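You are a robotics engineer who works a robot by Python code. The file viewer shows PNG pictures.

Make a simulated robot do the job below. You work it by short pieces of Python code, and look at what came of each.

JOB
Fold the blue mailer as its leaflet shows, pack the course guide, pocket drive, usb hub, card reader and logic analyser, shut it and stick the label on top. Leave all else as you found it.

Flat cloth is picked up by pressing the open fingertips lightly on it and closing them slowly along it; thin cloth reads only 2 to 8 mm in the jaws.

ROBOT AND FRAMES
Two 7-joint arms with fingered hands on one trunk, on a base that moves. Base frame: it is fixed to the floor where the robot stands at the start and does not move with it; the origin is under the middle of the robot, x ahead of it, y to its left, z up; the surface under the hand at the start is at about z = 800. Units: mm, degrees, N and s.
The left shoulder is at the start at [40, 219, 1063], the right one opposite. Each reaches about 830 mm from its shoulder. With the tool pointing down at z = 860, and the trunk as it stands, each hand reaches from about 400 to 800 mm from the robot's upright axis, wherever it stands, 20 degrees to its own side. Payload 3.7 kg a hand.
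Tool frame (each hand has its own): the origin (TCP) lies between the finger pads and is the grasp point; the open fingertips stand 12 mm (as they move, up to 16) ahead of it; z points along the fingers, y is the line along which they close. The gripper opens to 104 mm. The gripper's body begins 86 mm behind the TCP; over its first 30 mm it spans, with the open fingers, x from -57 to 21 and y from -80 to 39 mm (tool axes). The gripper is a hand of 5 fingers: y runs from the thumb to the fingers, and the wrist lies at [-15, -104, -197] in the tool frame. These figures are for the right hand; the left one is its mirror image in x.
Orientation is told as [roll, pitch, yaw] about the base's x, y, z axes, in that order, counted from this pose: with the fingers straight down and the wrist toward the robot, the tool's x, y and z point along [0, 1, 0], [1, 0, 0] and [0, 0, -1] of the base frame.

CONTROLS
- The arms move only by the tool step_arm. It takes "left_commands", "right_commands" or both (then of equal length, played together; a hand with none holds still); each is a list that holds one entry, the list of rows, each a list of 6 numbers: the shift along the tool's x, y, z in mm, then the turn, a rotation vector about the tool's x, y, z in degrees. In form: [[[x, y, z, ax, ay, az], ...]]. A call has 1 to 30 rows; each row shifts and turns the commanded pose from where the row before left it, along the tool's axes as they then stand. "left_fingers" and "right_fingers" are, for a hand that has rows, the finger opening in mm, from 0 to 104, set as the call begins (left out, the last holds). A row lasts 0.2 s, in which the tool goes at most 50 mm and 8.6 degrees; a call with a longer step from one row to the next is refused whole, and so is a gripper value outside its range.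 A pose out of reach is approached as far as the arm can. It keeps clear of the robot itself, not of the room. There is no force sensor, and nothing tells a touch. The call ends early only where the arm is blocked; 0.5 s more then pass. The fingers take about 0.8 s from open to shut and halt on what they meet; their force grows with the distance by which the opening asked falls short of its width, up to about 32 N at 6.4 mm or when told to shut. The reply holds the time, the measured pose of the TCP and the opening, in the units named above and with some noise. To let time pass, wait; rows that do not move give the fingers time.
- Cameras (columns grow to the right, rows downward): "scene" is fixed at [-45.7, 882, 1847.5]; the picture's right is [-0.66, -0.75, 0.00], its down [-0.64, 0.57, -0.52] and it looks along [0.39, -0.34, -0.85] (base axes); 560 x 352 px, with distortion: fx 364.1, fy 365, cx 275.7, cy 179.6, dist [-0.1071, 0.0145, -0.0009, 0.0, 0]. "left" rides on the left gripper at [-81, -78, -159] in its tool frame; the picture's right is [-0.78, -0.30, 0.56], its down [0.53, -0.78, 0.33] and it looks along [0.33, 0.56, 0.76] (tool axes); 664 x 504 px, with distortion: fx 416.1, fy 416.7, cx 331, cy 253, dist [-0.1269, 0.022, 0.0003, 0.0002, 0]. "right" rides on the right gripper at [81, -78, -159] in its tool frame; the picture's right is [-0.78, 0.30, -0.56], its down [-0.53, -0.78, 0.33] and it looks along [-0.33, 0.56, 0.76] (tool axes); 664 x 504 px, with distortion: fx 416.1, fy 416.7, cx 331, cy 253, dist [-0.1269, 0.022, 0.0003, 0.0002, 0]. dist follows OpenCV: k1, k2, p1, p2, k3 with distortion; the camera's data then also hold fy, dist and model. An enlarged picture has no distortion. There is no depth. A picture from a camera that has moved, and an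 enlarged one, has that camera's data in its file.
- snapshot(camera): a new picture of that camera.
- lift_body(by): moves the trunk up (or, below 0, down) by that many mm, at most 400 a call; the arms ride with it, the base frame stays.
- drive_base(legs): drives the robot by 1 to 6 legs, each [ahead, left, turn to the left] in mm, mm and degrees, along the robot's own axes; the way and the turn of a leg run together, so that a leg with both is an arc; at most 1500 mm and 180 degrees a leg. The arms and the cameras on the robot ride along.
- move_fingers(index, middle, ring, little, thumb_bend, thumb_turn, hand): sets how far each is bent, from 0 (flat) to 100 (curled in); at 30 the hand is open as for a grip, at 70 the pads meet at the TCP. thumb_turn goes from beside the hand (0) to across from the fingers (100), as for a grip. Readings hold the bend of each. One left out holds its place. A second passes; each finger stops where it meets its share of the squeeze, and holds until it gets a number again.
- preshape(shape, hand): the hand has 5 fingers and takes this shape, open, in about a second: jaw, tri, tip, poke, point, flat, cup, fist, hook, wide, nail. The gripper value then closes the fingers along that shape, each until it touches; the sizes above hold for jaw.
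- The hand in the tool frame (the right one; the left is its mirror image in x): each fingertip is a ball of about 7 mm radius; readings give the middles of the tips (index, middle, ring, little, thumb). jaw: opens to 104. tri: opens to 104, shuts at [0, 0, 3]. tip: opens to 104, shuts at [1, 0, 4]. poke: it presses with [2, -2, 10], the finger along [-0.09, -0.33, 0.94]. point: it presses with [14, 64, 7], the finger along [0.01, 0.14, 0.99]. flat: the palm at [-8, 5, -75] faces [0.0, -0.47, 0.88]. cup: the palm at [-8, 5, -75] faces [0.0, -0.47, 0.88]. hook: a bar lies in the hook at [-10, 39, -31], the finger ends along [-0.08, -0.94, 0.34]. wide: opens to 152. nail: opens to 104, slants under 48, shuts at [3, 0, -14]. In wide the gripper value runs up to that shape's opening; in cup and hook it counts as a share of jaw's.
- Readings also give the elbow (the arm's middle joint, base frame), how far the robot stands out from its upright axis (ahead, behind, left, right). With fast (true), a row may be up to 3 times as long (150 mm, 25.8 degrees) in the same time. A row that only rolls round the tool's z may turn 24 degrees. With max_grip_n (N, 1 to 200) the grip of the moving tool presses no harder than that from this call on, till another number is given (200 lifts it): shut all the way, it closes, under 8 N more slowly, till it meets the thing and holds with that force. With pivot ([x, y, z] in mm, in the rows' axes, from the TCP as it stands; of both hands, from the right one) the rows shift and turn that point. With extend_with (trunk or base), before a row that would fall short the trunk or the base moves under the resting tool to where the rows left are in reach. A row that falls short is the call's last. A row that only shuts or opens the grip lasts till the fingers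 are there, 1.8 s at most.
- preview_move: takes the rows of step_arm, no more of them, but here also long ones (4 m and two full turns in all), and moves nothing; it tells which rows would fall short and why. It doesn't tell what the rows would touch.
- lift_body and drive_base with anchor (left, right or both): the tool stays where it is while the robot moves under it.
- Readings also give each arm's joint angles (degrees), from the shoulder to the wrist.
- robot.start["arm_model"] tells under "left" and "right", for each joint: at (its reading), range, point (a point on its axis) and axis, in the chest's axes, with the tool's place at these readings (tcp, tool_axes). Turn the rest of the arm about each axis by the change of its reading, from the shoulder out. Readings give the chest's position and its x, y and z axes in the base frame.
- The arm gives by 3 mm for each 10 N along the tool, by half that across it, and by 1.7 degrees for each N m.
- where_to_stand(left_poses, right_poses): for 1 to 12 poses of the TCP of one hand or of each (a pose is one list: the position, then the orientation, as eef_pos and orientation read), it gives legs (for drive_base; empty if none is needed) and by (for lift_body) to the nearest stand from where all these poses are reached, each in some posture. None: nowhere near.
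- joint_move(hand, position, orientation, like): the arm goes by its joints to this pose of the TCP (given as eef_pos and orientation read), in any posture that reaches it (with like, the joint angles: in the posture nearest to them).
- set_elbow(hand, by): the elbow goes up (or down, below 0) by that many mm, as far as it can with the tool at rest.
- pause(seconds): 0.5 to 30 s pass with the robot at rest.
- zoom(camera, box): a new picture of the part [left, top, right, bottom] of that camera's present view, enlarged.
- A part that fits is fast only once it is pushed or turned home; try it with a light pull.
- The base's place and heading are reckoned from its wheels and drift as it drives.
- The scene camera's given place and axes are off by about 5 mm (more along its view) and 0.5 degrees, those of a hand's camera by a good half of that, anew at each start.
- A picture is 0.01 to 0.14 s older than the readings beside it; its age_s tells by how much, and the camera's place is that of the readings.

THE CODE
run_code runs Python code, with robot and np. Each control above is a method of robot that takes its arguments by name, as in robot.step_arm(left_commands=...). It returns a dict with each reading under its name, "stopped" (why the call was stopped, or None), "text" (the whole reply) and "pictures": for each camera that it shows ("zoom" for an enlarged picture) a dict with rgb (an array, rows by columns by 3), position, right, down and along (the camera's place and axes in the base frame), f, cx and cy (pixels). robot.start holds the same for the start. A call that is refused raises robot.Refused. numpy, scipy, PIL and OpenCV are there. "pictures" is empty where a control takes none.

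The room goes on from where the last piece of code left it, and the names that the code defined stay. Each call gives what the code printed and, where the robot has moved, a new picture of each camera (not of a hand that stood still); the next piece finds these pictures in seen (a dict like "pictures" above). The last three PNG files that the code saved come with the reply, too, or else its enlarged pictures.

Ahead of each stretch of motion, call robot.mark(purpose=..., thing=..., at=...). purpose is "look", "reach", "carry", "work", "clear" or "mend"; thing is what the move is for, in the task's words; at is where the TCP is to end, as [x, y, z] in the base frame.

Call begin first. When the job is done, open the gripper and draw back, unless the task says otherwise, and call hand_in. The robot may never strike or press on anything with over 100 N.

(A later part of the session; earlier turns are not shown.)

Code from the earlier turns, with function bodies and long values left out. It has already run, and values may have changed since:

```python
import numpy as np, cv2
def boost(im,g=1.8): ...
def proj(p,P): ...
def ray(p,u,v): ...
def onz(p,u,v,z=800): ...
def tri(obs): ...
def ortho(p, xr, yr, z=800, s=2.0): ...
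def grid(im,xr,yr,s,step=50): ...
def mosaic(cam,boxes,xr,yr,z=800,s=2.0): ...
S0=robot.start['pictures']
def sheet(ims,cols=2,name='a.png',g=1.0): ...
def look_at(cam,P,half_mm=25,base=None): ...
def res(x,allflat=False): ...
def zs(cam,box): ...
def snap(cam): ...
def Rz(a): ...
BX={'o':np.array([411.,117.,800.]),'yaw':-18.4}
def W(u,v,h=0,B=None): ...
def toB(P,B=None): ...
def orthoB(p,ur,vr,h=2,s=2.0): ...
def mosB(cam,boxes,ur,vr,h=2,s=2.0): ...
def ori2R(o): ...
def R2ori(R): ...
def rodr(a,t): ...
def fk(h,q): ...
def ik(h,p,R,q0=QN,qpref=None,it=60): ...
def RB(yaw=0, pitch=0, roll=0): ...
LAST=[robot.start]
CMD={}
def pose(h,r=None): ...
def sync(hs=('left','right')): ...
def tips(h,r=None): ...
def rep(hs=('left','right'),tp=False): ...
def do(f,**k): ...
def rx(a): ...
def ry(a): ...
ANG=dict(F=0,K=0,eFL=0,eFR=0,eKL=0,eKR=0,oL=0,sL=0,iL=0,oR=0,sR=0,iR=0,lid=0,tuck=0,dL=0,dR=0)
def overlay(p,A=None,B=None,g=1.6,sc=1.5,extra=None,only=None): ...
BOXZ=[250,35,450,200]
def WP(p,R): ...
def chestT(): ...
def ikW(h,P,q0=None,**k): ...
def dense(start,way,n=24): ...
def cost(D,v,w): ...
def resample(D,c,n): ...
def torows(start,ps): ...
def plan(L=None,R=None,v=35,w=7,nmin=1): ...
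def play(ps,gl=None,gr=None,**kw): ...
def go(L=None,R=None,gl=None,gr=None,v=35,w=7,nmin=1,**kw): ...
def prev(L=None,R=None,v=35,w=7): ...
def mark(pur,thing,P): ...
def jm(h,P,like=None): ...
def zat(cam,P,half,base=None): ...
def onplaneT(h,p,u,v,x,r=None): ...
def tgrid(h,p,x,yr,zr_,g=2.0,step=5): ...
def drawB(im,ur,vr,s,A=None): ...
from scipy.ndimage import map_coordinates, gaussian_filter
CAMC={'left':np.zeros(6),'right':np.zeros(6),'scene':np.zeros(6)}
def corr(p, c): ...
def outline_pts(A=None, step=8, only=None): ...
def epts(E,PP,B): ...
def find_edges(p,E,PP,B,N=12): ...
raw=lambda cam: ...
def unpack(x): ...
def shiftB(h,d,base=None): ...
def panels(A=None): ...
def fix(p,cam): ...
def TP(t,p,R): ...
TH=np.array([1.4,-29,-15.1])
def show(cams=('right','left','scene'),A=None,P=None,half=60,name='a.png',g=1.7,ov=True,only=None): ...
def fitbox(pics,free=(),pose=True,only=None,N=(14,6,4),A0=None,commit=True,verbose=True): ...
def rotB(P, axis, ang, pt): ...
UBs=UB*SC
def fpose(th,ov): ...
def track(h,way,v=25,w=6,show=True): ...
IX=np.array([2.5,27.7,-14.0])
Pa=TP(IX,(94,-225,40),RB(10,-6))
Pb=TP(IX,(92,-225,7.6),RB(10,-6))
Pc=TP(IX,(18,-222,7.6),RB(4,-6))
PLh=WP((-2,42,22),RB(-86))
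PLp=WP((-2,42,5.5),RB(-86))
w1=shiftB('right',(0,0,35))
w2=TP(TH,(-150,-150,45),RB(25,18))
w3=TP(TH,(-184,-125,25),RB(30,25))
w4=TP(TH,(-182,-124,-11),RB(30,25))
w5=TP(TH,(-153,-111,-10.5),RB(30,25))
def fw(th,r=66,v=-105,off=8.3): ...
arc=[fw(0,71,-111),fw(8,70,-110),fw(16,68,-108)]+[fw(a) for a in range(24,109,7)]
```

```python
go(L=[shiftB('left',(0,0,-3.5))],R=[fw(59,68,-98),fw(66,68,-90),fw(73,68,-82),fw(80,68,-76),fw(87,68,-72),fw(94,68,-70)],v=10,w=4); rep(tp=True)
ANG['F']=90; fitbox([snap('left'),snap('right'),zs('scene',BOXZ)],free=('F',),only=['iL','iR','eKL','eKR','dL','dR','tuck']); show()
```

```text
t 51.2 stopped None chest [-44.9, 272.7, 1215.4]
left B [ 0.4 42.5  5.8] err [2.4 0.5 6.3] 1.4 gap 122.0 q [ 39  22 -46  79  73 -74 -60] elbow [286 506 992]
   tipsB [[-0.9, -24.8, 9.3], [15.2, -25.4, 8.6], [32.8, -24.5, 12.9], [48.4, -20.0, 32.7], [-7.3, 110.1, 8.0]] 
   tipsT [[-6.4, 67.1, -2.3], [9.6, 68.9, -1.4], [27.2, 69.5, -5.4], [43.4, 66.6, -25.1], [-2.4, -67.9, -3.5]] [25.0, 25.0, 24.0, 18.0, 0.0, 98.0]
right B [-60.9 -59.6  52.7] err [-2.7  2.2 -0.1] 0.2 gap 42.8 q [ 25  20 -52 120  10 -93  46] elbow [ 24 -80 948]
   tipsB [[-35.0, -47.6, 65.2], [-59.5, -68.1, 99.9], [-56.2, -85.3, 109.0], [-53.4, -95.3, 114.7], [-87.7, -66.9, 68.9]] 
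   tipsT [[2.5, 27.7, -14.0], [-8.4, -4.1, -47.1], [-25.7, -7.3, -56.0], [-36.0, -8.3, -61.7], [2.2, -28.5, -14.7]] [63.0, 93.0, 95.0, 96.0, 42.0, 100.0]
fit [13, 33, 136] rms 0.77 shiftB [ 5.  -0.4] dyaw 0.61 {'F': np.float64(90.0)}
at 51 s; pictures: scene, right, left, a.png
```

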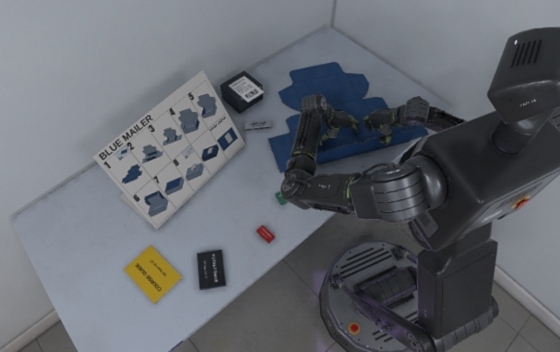

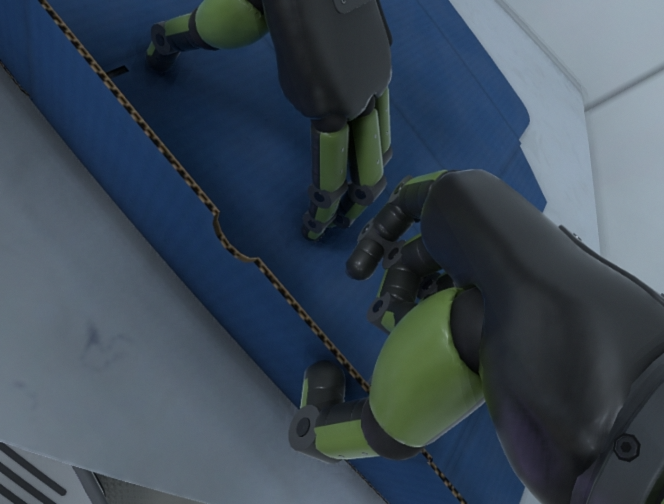

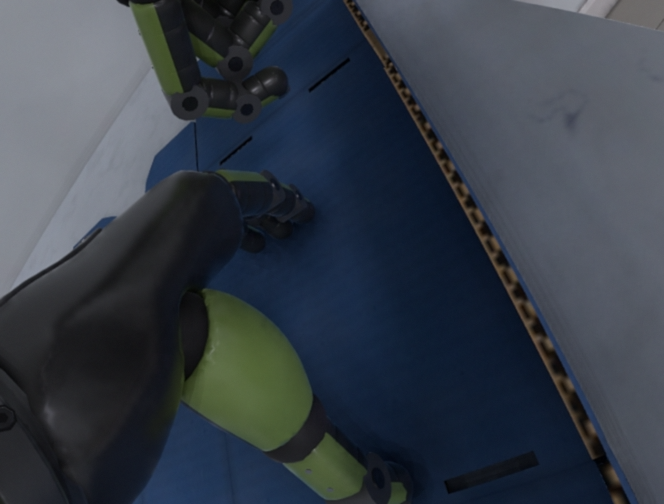

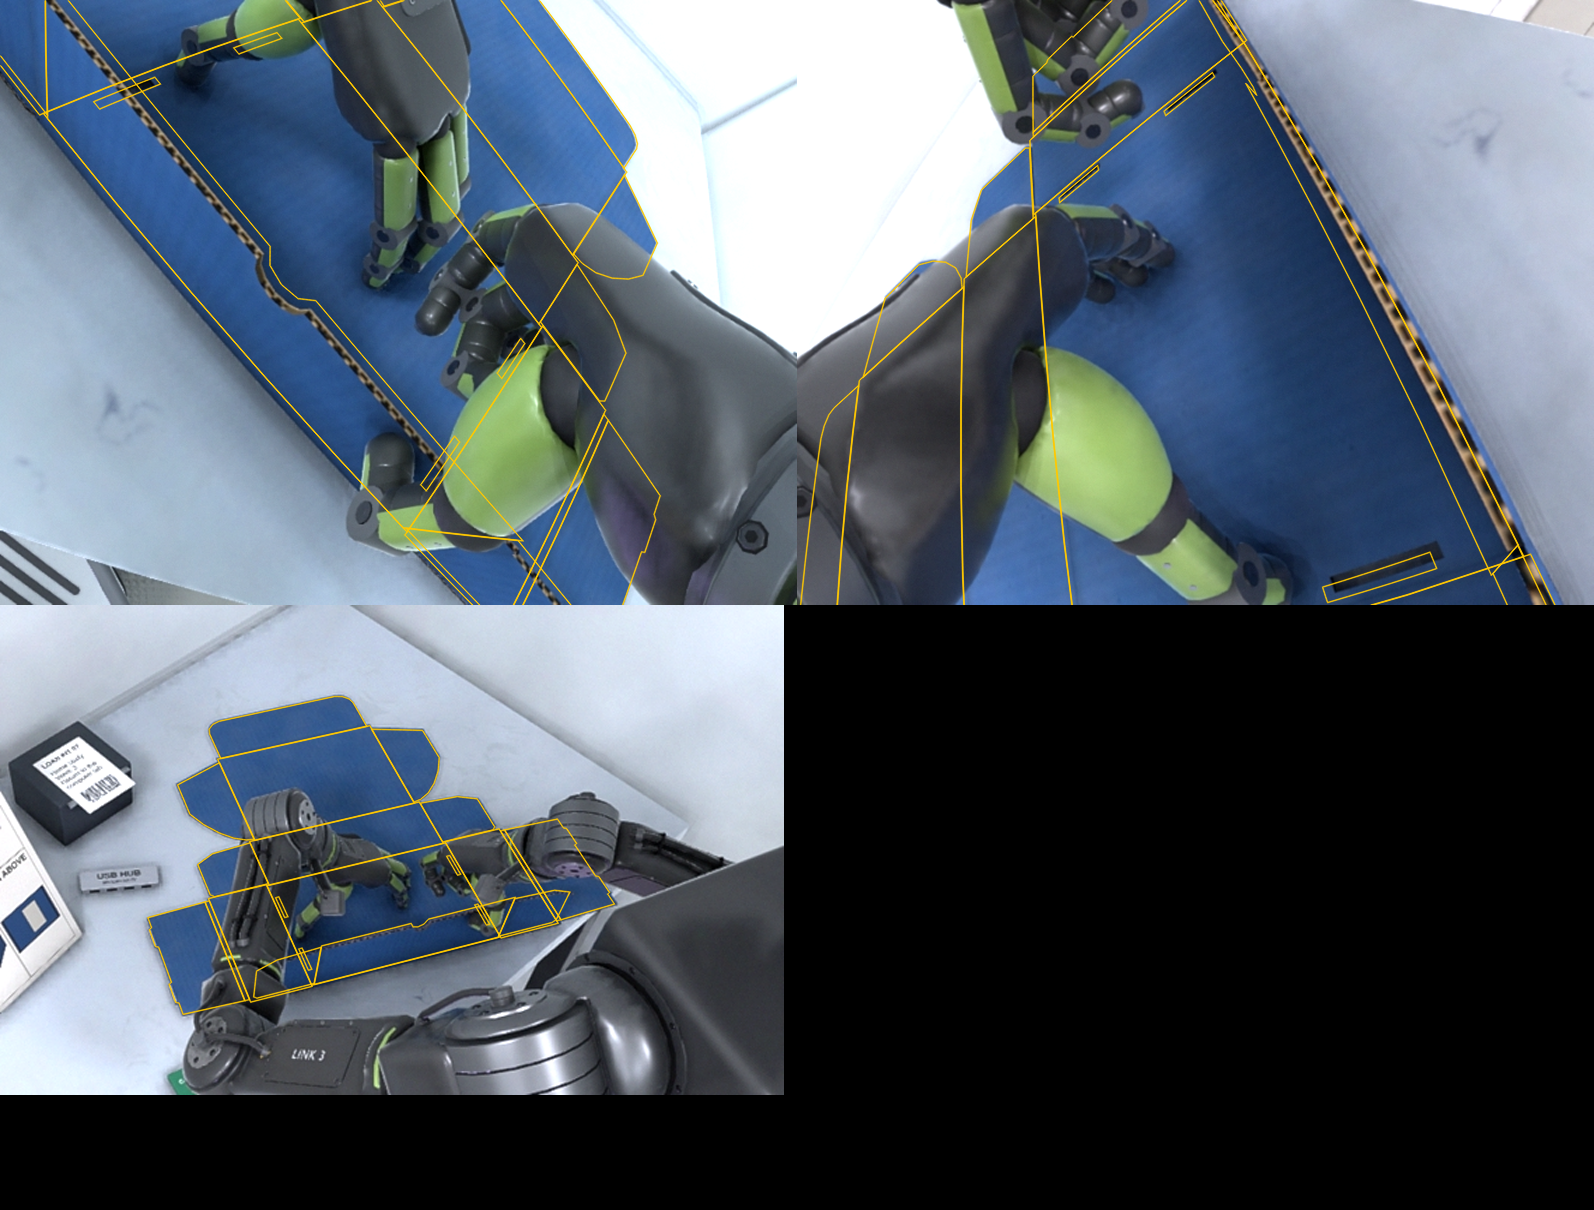

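```python
def fw2(th,r=68,v=-80,off=8.3,yaw=8,pitch=-8):
    t=np.radians(th)
    return TP(TH,(-UBs-r*np.cos(t)-off*np.sin(t),v,1.1+r*np.sin(t)-off*np.cos(t)),RB(yaw,pitch))
mark('work','blue mailer front wall',fw2(122))
go(R=[fw2(98,v=-73,yaw=15,pitch=-5),fw2(106,v=-77,yaw=11),fw2(114),fw2(122)],v=10,w=4); rep()
def wallang(k,pix,p):
    # angle of wall k from a pixel on its top edge
    best=None
    for a in np.arange(0,170,.25):
        P=panels({k:a})[k]; e=P[[1,-2]]@Rz(BX['yaw']).T+BX['o']; q=proj(p,np.linspace(e[0],e[1],200)); d=np.linalg.norm(q-pix,axis=1).min()
        if best is None or d<best[0]: best=(d,a)
    return best
ANG['F']=118; fitbox([snap('left'),snap('right'),zs('scene',BOXZ)],only=['iL','iR','eKL','eKR','dL','dR','tuck']); show(name='a.png')
go(R=[fw2(110),fw2(98),fw2(86),fw2(78)],v=12,w=4); rep()
ANG['F']=90; show(name='b.png')
```

```text
t 52.7 stopped None chest [-44.5, 273.4, 1215.2]
left B [-6.8 41.4  5.6] err [-0.2 -1.   6.1] 1.3 gap 122.1 q [ 39  22 -46  79  73 -75 -60] elbow [286 506 992]
right B [-28.7 -73.6  46.4] err [-2.7  4.   2.2] 0.3 gap 42.7 q [ 28  17 -47 111  12 -97  49] elbow [ 48 -75 950]
fit [8, 28, 131] rms 0.73 shiftB [11.  -2.5] dyaw 4.18 {}
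t 54.3 stopped None chest [-44.8, 273.3, 1215.3]
left B [-14.4  44.6   5.5] err [-0.1 -1.5  6. ] 1.3 gap 122.5 q [ 39  22 -46  79  73 -75 -60] elbow [282 506 990]
right B [-79.2 -77.1  46.1] err [-2.   0.6 -0.8] 0.4 gap 42.7 q [ 24  20 -48 118  12 -98  48] elbow [ 23 -84 947]
at 54 s; pictures: scene, right, a.png, b.png
```

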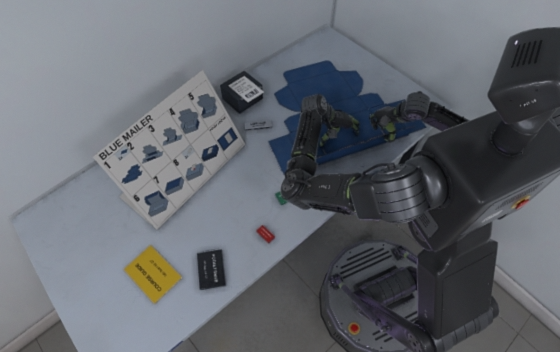

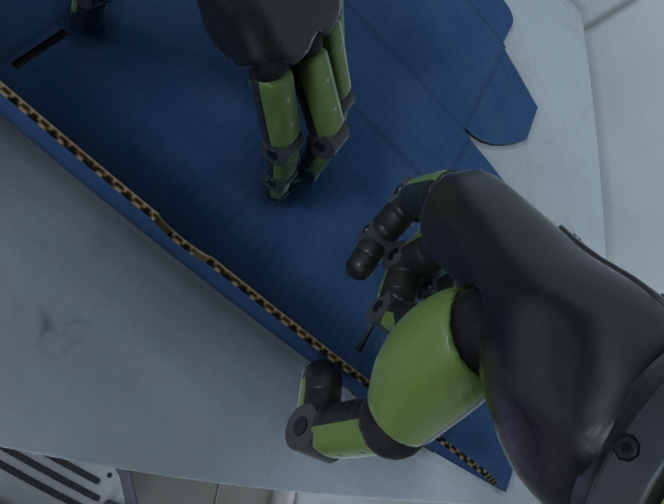

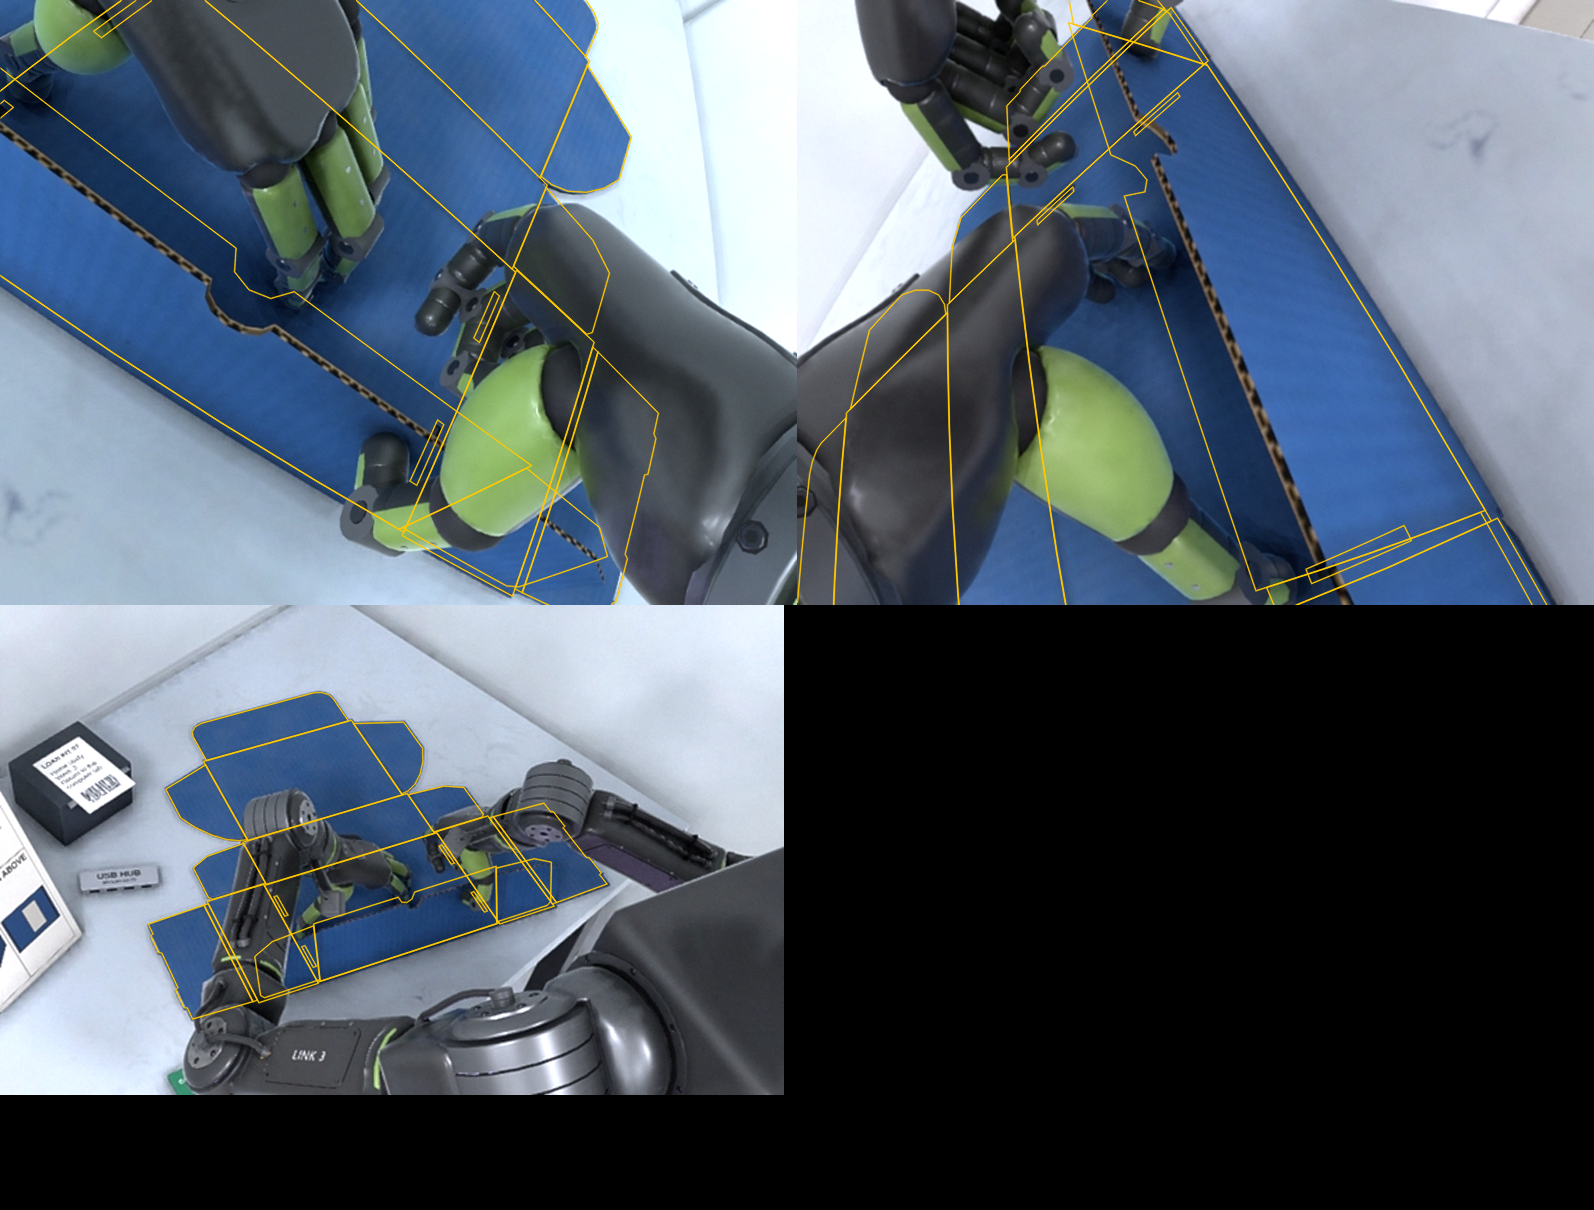

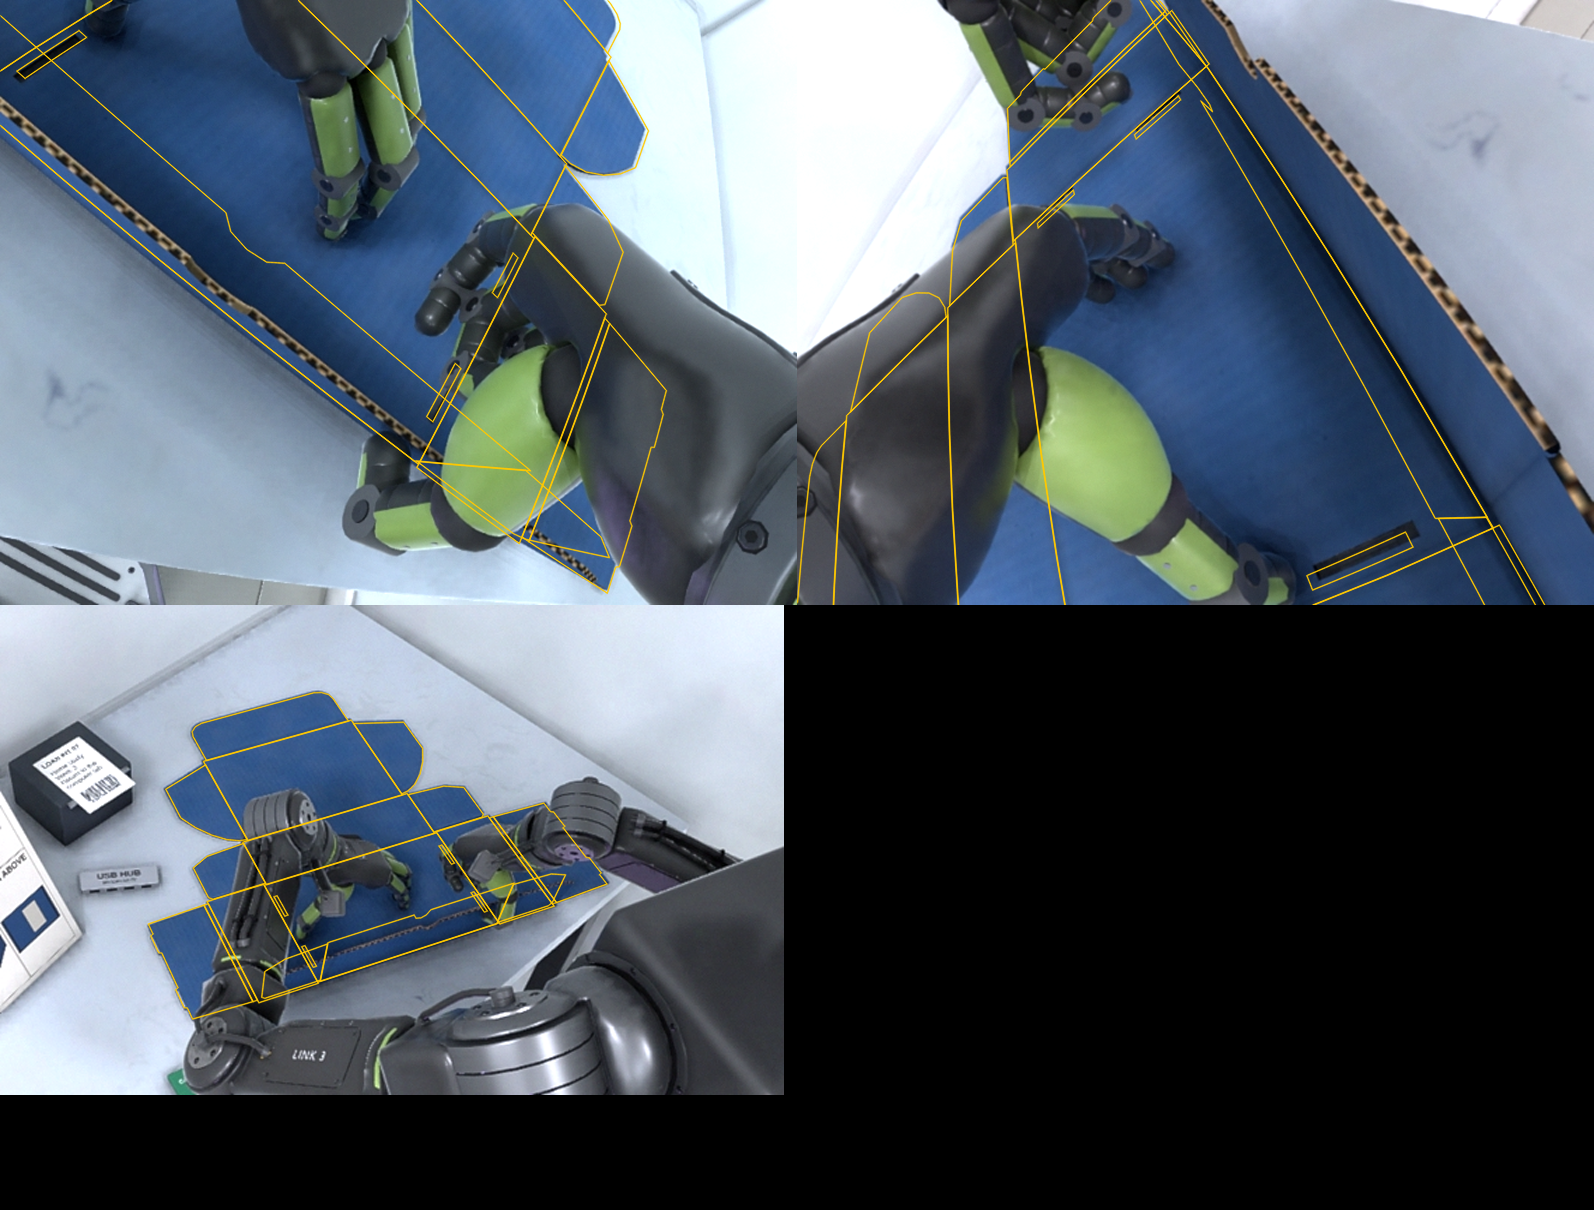

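```python
pr=snap('right'); pl=snap('left')
print(wallang('F',(100,172),pr), wallang('F',(450,150),pl)); rep(('right',),True)
show(P=tips('right')[4],half=20,ov=False,g=2)
```

```text
(np.float64(1.6480427023547535), np.float64(76.75)) (np.float64(1.6172362662895443), np.float64(78.5))
t 54.3 stopped None chest [-44.8, 273.3, 1215.3]
right B [-79.2 -77.1  46.1] err [-2.   0.6 -0.8] 0.4 gap 42.7 q [ 24  20 -48 118  12 -98  48] elbow [ 23 -84 947]
   tipsB [[-50.4, -70.7, 56.0], [-75.5, -85.1, 93.3], [-75.1, -102.5, 102.6], [-73.9, -112.7, 108.4], [-105.3, -77.8, 64.5]] 
   tipsT [[2.5, 27.7, -14.0], [-8.4, -4.1, -47.1], [-25.7, -7.3, -56.0], [-36.0, -8.3, -61.7], [2.8, -28.3, -14.5]] [63.0, 93.0, 95.0, 96.0, 42.0, 100.0]
at 54 s; pictures: a.png
```

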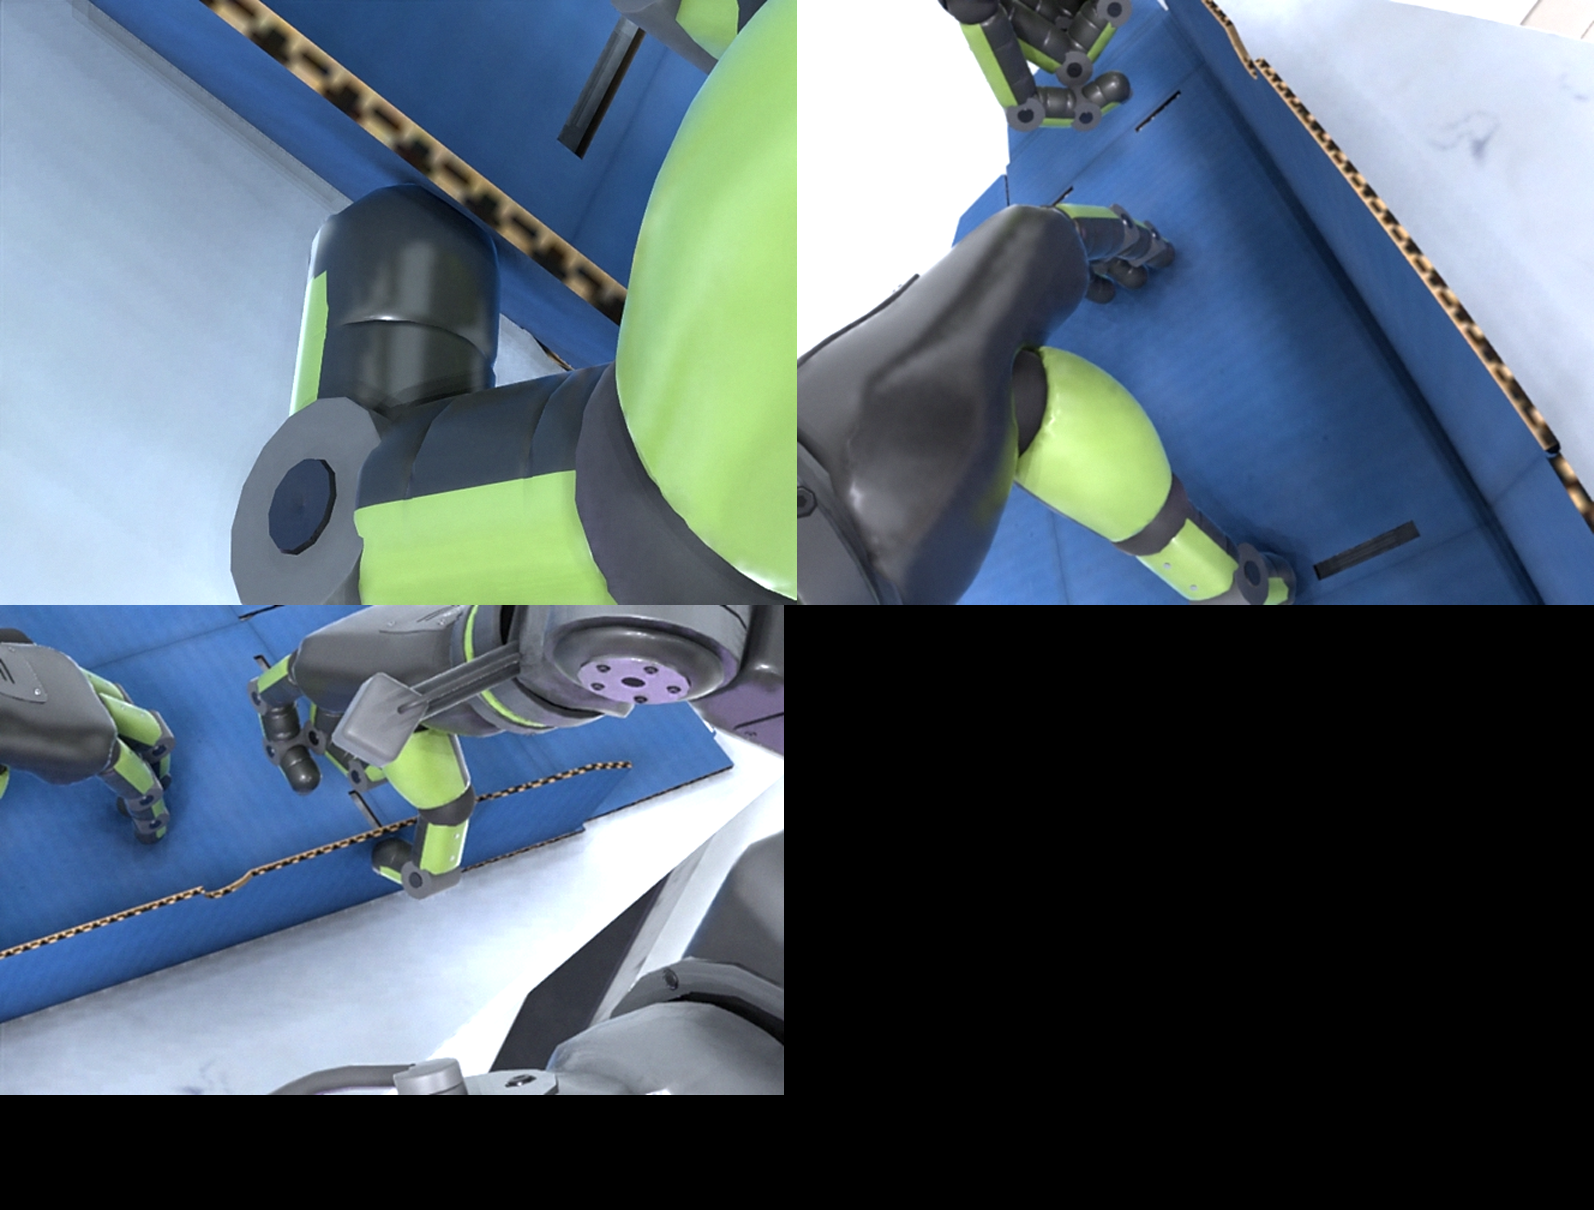

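```python
go(R=[fw2(68,pitch=-2),fw2(58,pitch=4)],v=12,w=4); rep(('right',),True)
def edgefit(k,pics,lo,hi,idx,step=1.0,A0=None):
    # angle of panel k whose free edges lie on the brown cut edge
    sc=[]; ms=[]
    for p in pics:
        im=p['rgb'].astype(float); ms.append(gaussian_filter(np.clip((im[...,0]-im[...,2]-8)/40,0,1)*(im[...,0]>im[...,1]),1.5))
    angs=np.arange(lo,hi,step)
    for a in angs:
        PP=panels({**(A0 or {}),k:a}); s=[]
        X=np.vstack([np.linspace(PP[n][i],PP[n][(i+1)%len(PP[n])],40) for n,ii in idx.items() for i in ii])@Rz(BX['yaw']).T+BX['o']
        for p,m in zip(pics,ms):
            q=proj(p,X); s.append(map_coordinates(m,[q[:,1],q[:,0]],order=1,cval=0).mean())
        sc.append(s)
    sc=np.array(sc); print(k,'per camera',[(float(angs[j]),round(float(sc[j,i]),2)) for i,j in enumerate(sc.argmax(0))]); return float(angs[sc.sum(1).argmax()])
def allpics(P=None,half=110): return [snap('left'),snap('right'),look_at('scene',P if P is not None else W(0,0,40),half,snap('scene'))]
ANG['F']=edgefit('F',allpics(),30,140,{'F':[1,7]}); show()
```

```text
t 55.4 stopped None chest [-45.0, 272.4, 1214.0]
right B [-94.8 -76.5  42.2] err [-0.   0.7  0.9] 0.2 gap 42.4 q [ 18  25 -55 126  -3 -90  54] elbow [-19 -94 938]
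   tipsB [[-68.7, -70.4, 58.1], [-100.8, -85.9, 88.9], [-102.2, -103.5, 97.5], [-102.2, -113.9, 103.1], [-125.0, -78.9, 55.4]] 
   tipsT [[2.5, 27.7, -14.0], [-8.4, -4.1, -47.1], [-25.7, -7.3, -56.0], [-36.0, -8.3, -61.7], [1.7, -29.3, -15.2]] [63.0, 93.0, 95.0, 96.0, 42.0, 100.0]
F per camera [(59.0, 0.0), (60.0, 0.05), (58.0, 0.03)]
at 55 s; pictures: scene, right, a.png
```

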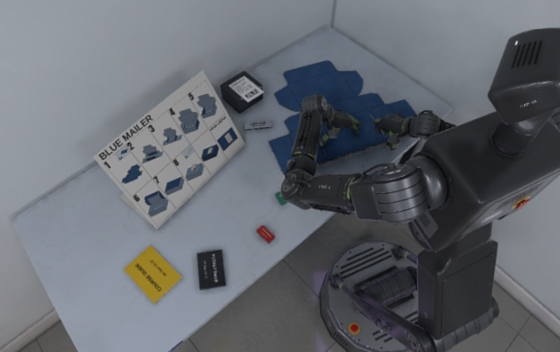

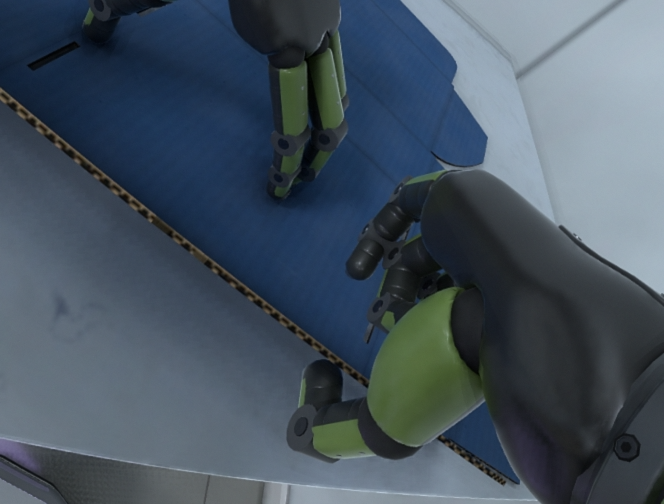

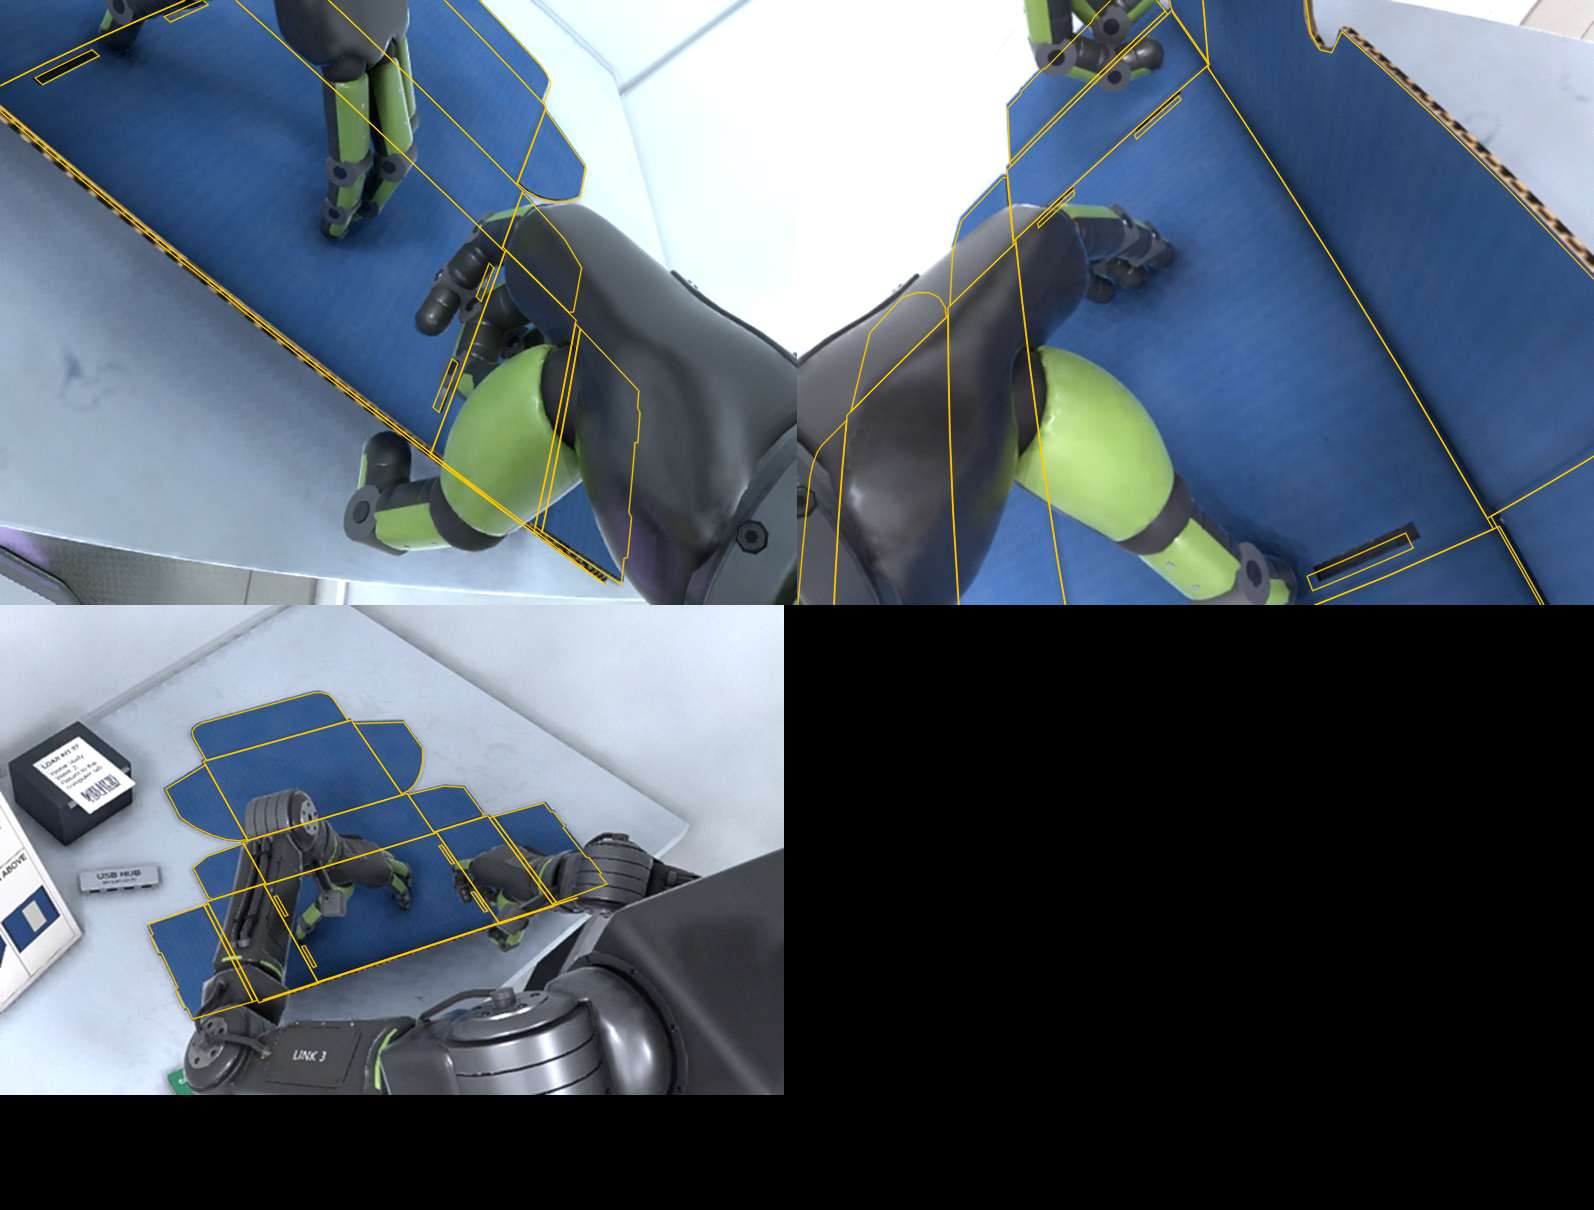

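```python
fitbox([snap('left'),snap('right'),zs('scene',BOXZ)],only=['iL','iR','eKL','eKR','dL','dR','tuck'])
print(BX, 'robot',toB(LAST[0]['chest position']).round(),'hub',toB([640,311,800]).round(),toB([701,395,800]).round(),'disp',toB([757,252,800]).round(),toB([757,368,800]).round())
IF=np.array([-14,104,-22.])
def lidpt(th,b,r,off=8.5):
    t=np.radians(th);l=np.radians(th+b)
    return UBs+78.4*np.cos(t)+(r-79)*np.cos(l)+off*np.sin(l), 1.5+78.4*np.sin(t)+(r-79)*np.sin(l)-off*np.cos(l)
for du in(0,55):
  print('forward',du)
  for (u,v,h,yaw) in [(190,200,50,-70),(190,105,50,-70),(190,105,50,-60)]+[(lidpt(th,b,r)[0],v,lidpt(th,b,r)[1],yaw) for th,b,r,v,yaw in((40,18,135,100,-72),(85,20,140,100,-82),(100,28,185,70,-88),(140,25,160,80,-88))]:
    P=TP(IF,(u-du,v,h),RB(yaw,0)); q,e,pts=ikW('left',P,LAST[0]['left_joint angles']); print('  ',np.round([u,v,h,yaw]),q.round().astype(int),round(e),(toB(pts[3])+[du,0,0]).round(),pts[3].round())
  NP=np.array([3,0,-14.])
  for P in(TP(NP,(-139-du,-80,34),RB(25,28)),WP((-30-du,-20,6),RB(88)),WP((-25-du,-245,6),RB(40))):
    q,e,pts=ikW('right',P,LAST[0]['right_joint angles']); print('  R',q.round().astype(int),round(e),pts[3].round())
```

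```text
fit [20, 37, 139] rms 0.95 shiftB [ 1.1 -0.6] dyaw 0.3 {}
{'o': array([410.99412142, 130.20266663, 801.7       ]), 'yaw': np.float64(-20.52630235202442)} robot [-477.  -27.  412.] hub [151. 250.  -2.] [179. 350.  -2.] disp [281. 235.  -2.] [241. 344.  -2.]
forward 0
   [190 200  50 -70] [ 72  17 -37   2  79 -77 -99] 50 [-153.  283.  332.] [ 367.  449. 1134.]
   [190 105  50 -70] [ 71   9 -38   2  79 -71 -93] 24 [-144.  240.  328.] [ 360.  405. 1130.]
   [190 105  50 -60] [ 60  18 -41  31  78 -66 -69] 0 [-178.  290.  274.] [ 346.  465. 1075.]
   [178. 100.  95. -72.] [ 71  12 -38  13  77 -76 -86] 5 [-147.  259.  329.] [ 364.  425. 1131.]
   [ 81. 100. 141. -82.] [ 64  35 -57  60  98 -79 -69] 0 [-206.  371.  307.] [ 348.  550. 1109.]
   [  9.  70. 167. -88.] [ 64  44 -61  81 102 -77 -61] 0 [-232.  406.  317.] [ 336.  592. 1118.]
   [-55.  80.  81. -88.] [ 46  50 -55  92  95 -70 -62] 0 [-291.  429.  270.] [ 289.  634. 1071.]
  R [ -2  40 -56 127 -34 -48  62] 0 [-134. -132.  959.]
  R [ 48  25 -66  85  75 -59 -40] 0 [  98. -131. 1020.]
  R [ 28  58 -51 105  56 -45   2] 0 [ -67. -227. 1058.]
forward 55
   [190 200  50 -70] [ 63  24 -36  19  81 -78 -92] 0 [-126.  321.  295.] [ 354.  494. 1097.]
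   [190 105  50 -70] [ 56  25 -46  43  85 -71 -72] 0 [-145.  324.  262.] [ 337.  503. 1064.]
   [190 105  50 -60] [ 50  32 -46  61  81 -64 -53] 0 [-177.  354.  245.] [ 318.  543. 1046.]
   [178. 100.  95. -72.] [ 59  30 -51  53  89 -73 -66] 0 [-149.  348.  280.] [ 342.  527. 1082.]
   [ 81. 100. 141. -82.] [ 59  45 -57  79  99 -75 -61] 0 [-194.  414.  301.] [ 323.  605. 1103.]
   [  9.  70. 167. -88.] [ 59  52 -60  96 102 -74 -54] 0 [-215.  437.  315.] [ 311.  634. 1117.]
   [-55.  80.  81. -88.] [ 38  57 -52 105  94 -66 -58] 0 [-276.  453.  274.] [ 260.  670. 1075.]
  R [ -8  42 -62 132 -46 -51  68] 0 [-163. -133.  969.]
  R [ 44  29 -68  98  68 -58 -30] 0 [  71. -146. 1012.]
  R [ 20  64 -50 116  49 -42  11] 0 [-104. -235. 1076.]
at 55 s; pictures: 347_zoom.png
```

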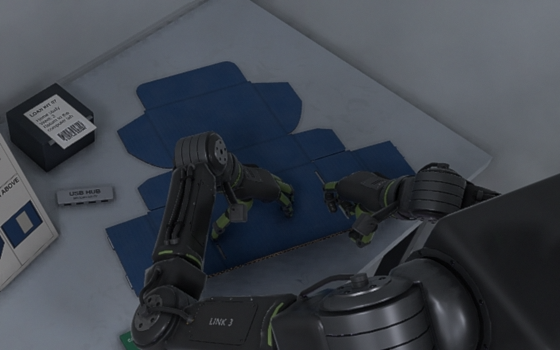

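```python
def camfrom(h,pos,ori):
    s=S0[h]; P0,R0_=pose(h,robot.start); R=ori2R(ori); T=R@R0_.T
    p=dict(s); p['position']=np.array(pos)+T@(s['position']-P0)
    for k in('right','down','along'): p[k]=T@s[k]
    return corr(p,CAMC[h])
l1=camfrom('left',[470.3,557.8,1047.3],[-0.1,0.1,-18.3]); scn=snap('scene')
LEAF={}
for n,a,b in(('top right',(203,70),(213,18)),('bottom right',(247,146),(451,201)),('bottom left',(159,231),(250,500))):
    X,e=tri([(scn,*a),(l1,*b)]); LEAF[n]=X; print(n,X.round(),np.round(e,1),toB(X).round())
zz=zs('scene',[205,62,298,120])
for n,a,b in(('label near left',(262,245),(427,66)),('label near right',(355,181),(464,12)),('holder top front left',(198,241),(391,66))):
    X,e=tri([(zz,*a),(l1,*b)]); print(n,X.round(),np.round(e,1),toB(X).round())
```

```text
top right [ 782.  466. 1061.] [0.5 0.5] [229. 445. 259.]
bottom right [624. 442. 796.] [2.8 2.8] [ 90. 366.  -5.]
bottom left [553. 862. 795.] [2.5 2.5] [-124.  736.   -6.]
label near left [737. 336. 855.] [0.4 0.4] [233. 307.  54.]
label near right [715. 277. 886.] [0.6 0.6] [234. 244.  85.]
holder top front left [746. 373. 885.] [5.5 5.5] [228. 345.  84.]
at 55 s; pictures: 349_zoom.png
```

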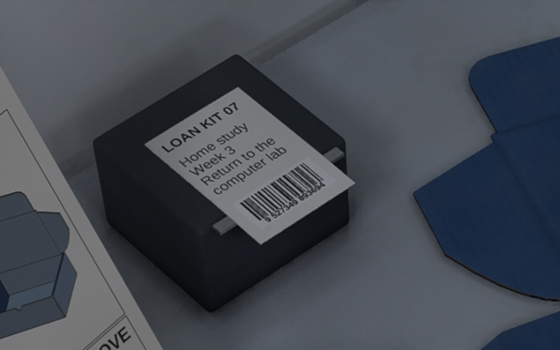

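```python
NP=np.array([3,0,-14.])
def fpin(th,r=66,v=-80,yaw=18,pitch=25):
    t=np.radians(th); return TP(NP,(-UBs-r*np.cos(t),v,1.1+r*np.sin(t)),RB(yaw,pitch))
PL=TP(IF,(120,195,150),RB(-62,0))
track('left',[shiftB('left',(0,20,70)),PL])
mark('reach','blue mailer back wall',PL)
go(L=[shiftB('left',(0,20,70)),PL],R=[fpin(58)],v=35,w=7)
do(robot.move_fingers,hand='left',index=0,middle=0,ring=0,little=0,thumb_bend=30,thumb_turn=100)
do(robot.drive_base,legs=[[50,20,0]],anchor='right'); rep(tp=True); sync()
fitbox([snap('left'),snap('right'),zs('scene',BOXZ)],only=['iL','iR','eKL','eKR','dL','dR','tuck']); show()
```

```text
left max err 0.0 end q [60, 45, -51, 63, 95, -74, -58] elbow [327.0, 603.0, 1111.0] min y elbow/wrist 514 277 min z elbow 1007
t 61.9 stopped None chest [10.3, 278.6, 1213.4]
left B [133.5 318.1 127.8] err [50.  24.7 -0.2] 0.3 gap 143.4 q [ 53  38 -30  64  80 -84 -58] elbow [ 377  585 1071]
   tipsB [[167.3, 228.0, 153.1], [192.8, 229.8, 147.3], [207.4, 246.2, 152.0], [216.8, 274.9, 164.6], [105.9, 371.5, 127.3]] 
   tipsT [[-12.3, 95.5, -25.1], [11.1, 105.8, -19.4], [31.7, 98.1, -24.1], [53.3, 77.1, -36.9], [0.5, -60.1, 0.4]] [0.0, 0.0, 0.0, 0.0, 30.0, 99.0]
right B [-109.7  -78.9   44.5] err [0.3 2.1 0.1] 0.2 gap 42.5 q [ -2  44 -61 136 -36 -62  66] elbow [ -83 -140  971]
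   tipsB [[-92.1, -70.6, 68.8], [-129.4, -94.2, 85.5], [-130.3, -112.7, 92.2], [-130.3, -123.5, 97.0], [-140.7, -87.7, 46.3]] 
   tipsT [[2.5, 27.7, -14.0], [-8.4, -4.1, -47.1], [-25.7, -7.3, -56.0], [-36.0, -8.3, -61.7], [1.2, -28.5, -15.1]] [63.0, 93.0, 95.0, 96.0, 41.0, 100.0]
fit [75, 43, 134] rms 0.99 shiftB [-1.  -1.1] dyaw 0.42 {}
at 62 s; pictures: scene, right, left, a.png
```

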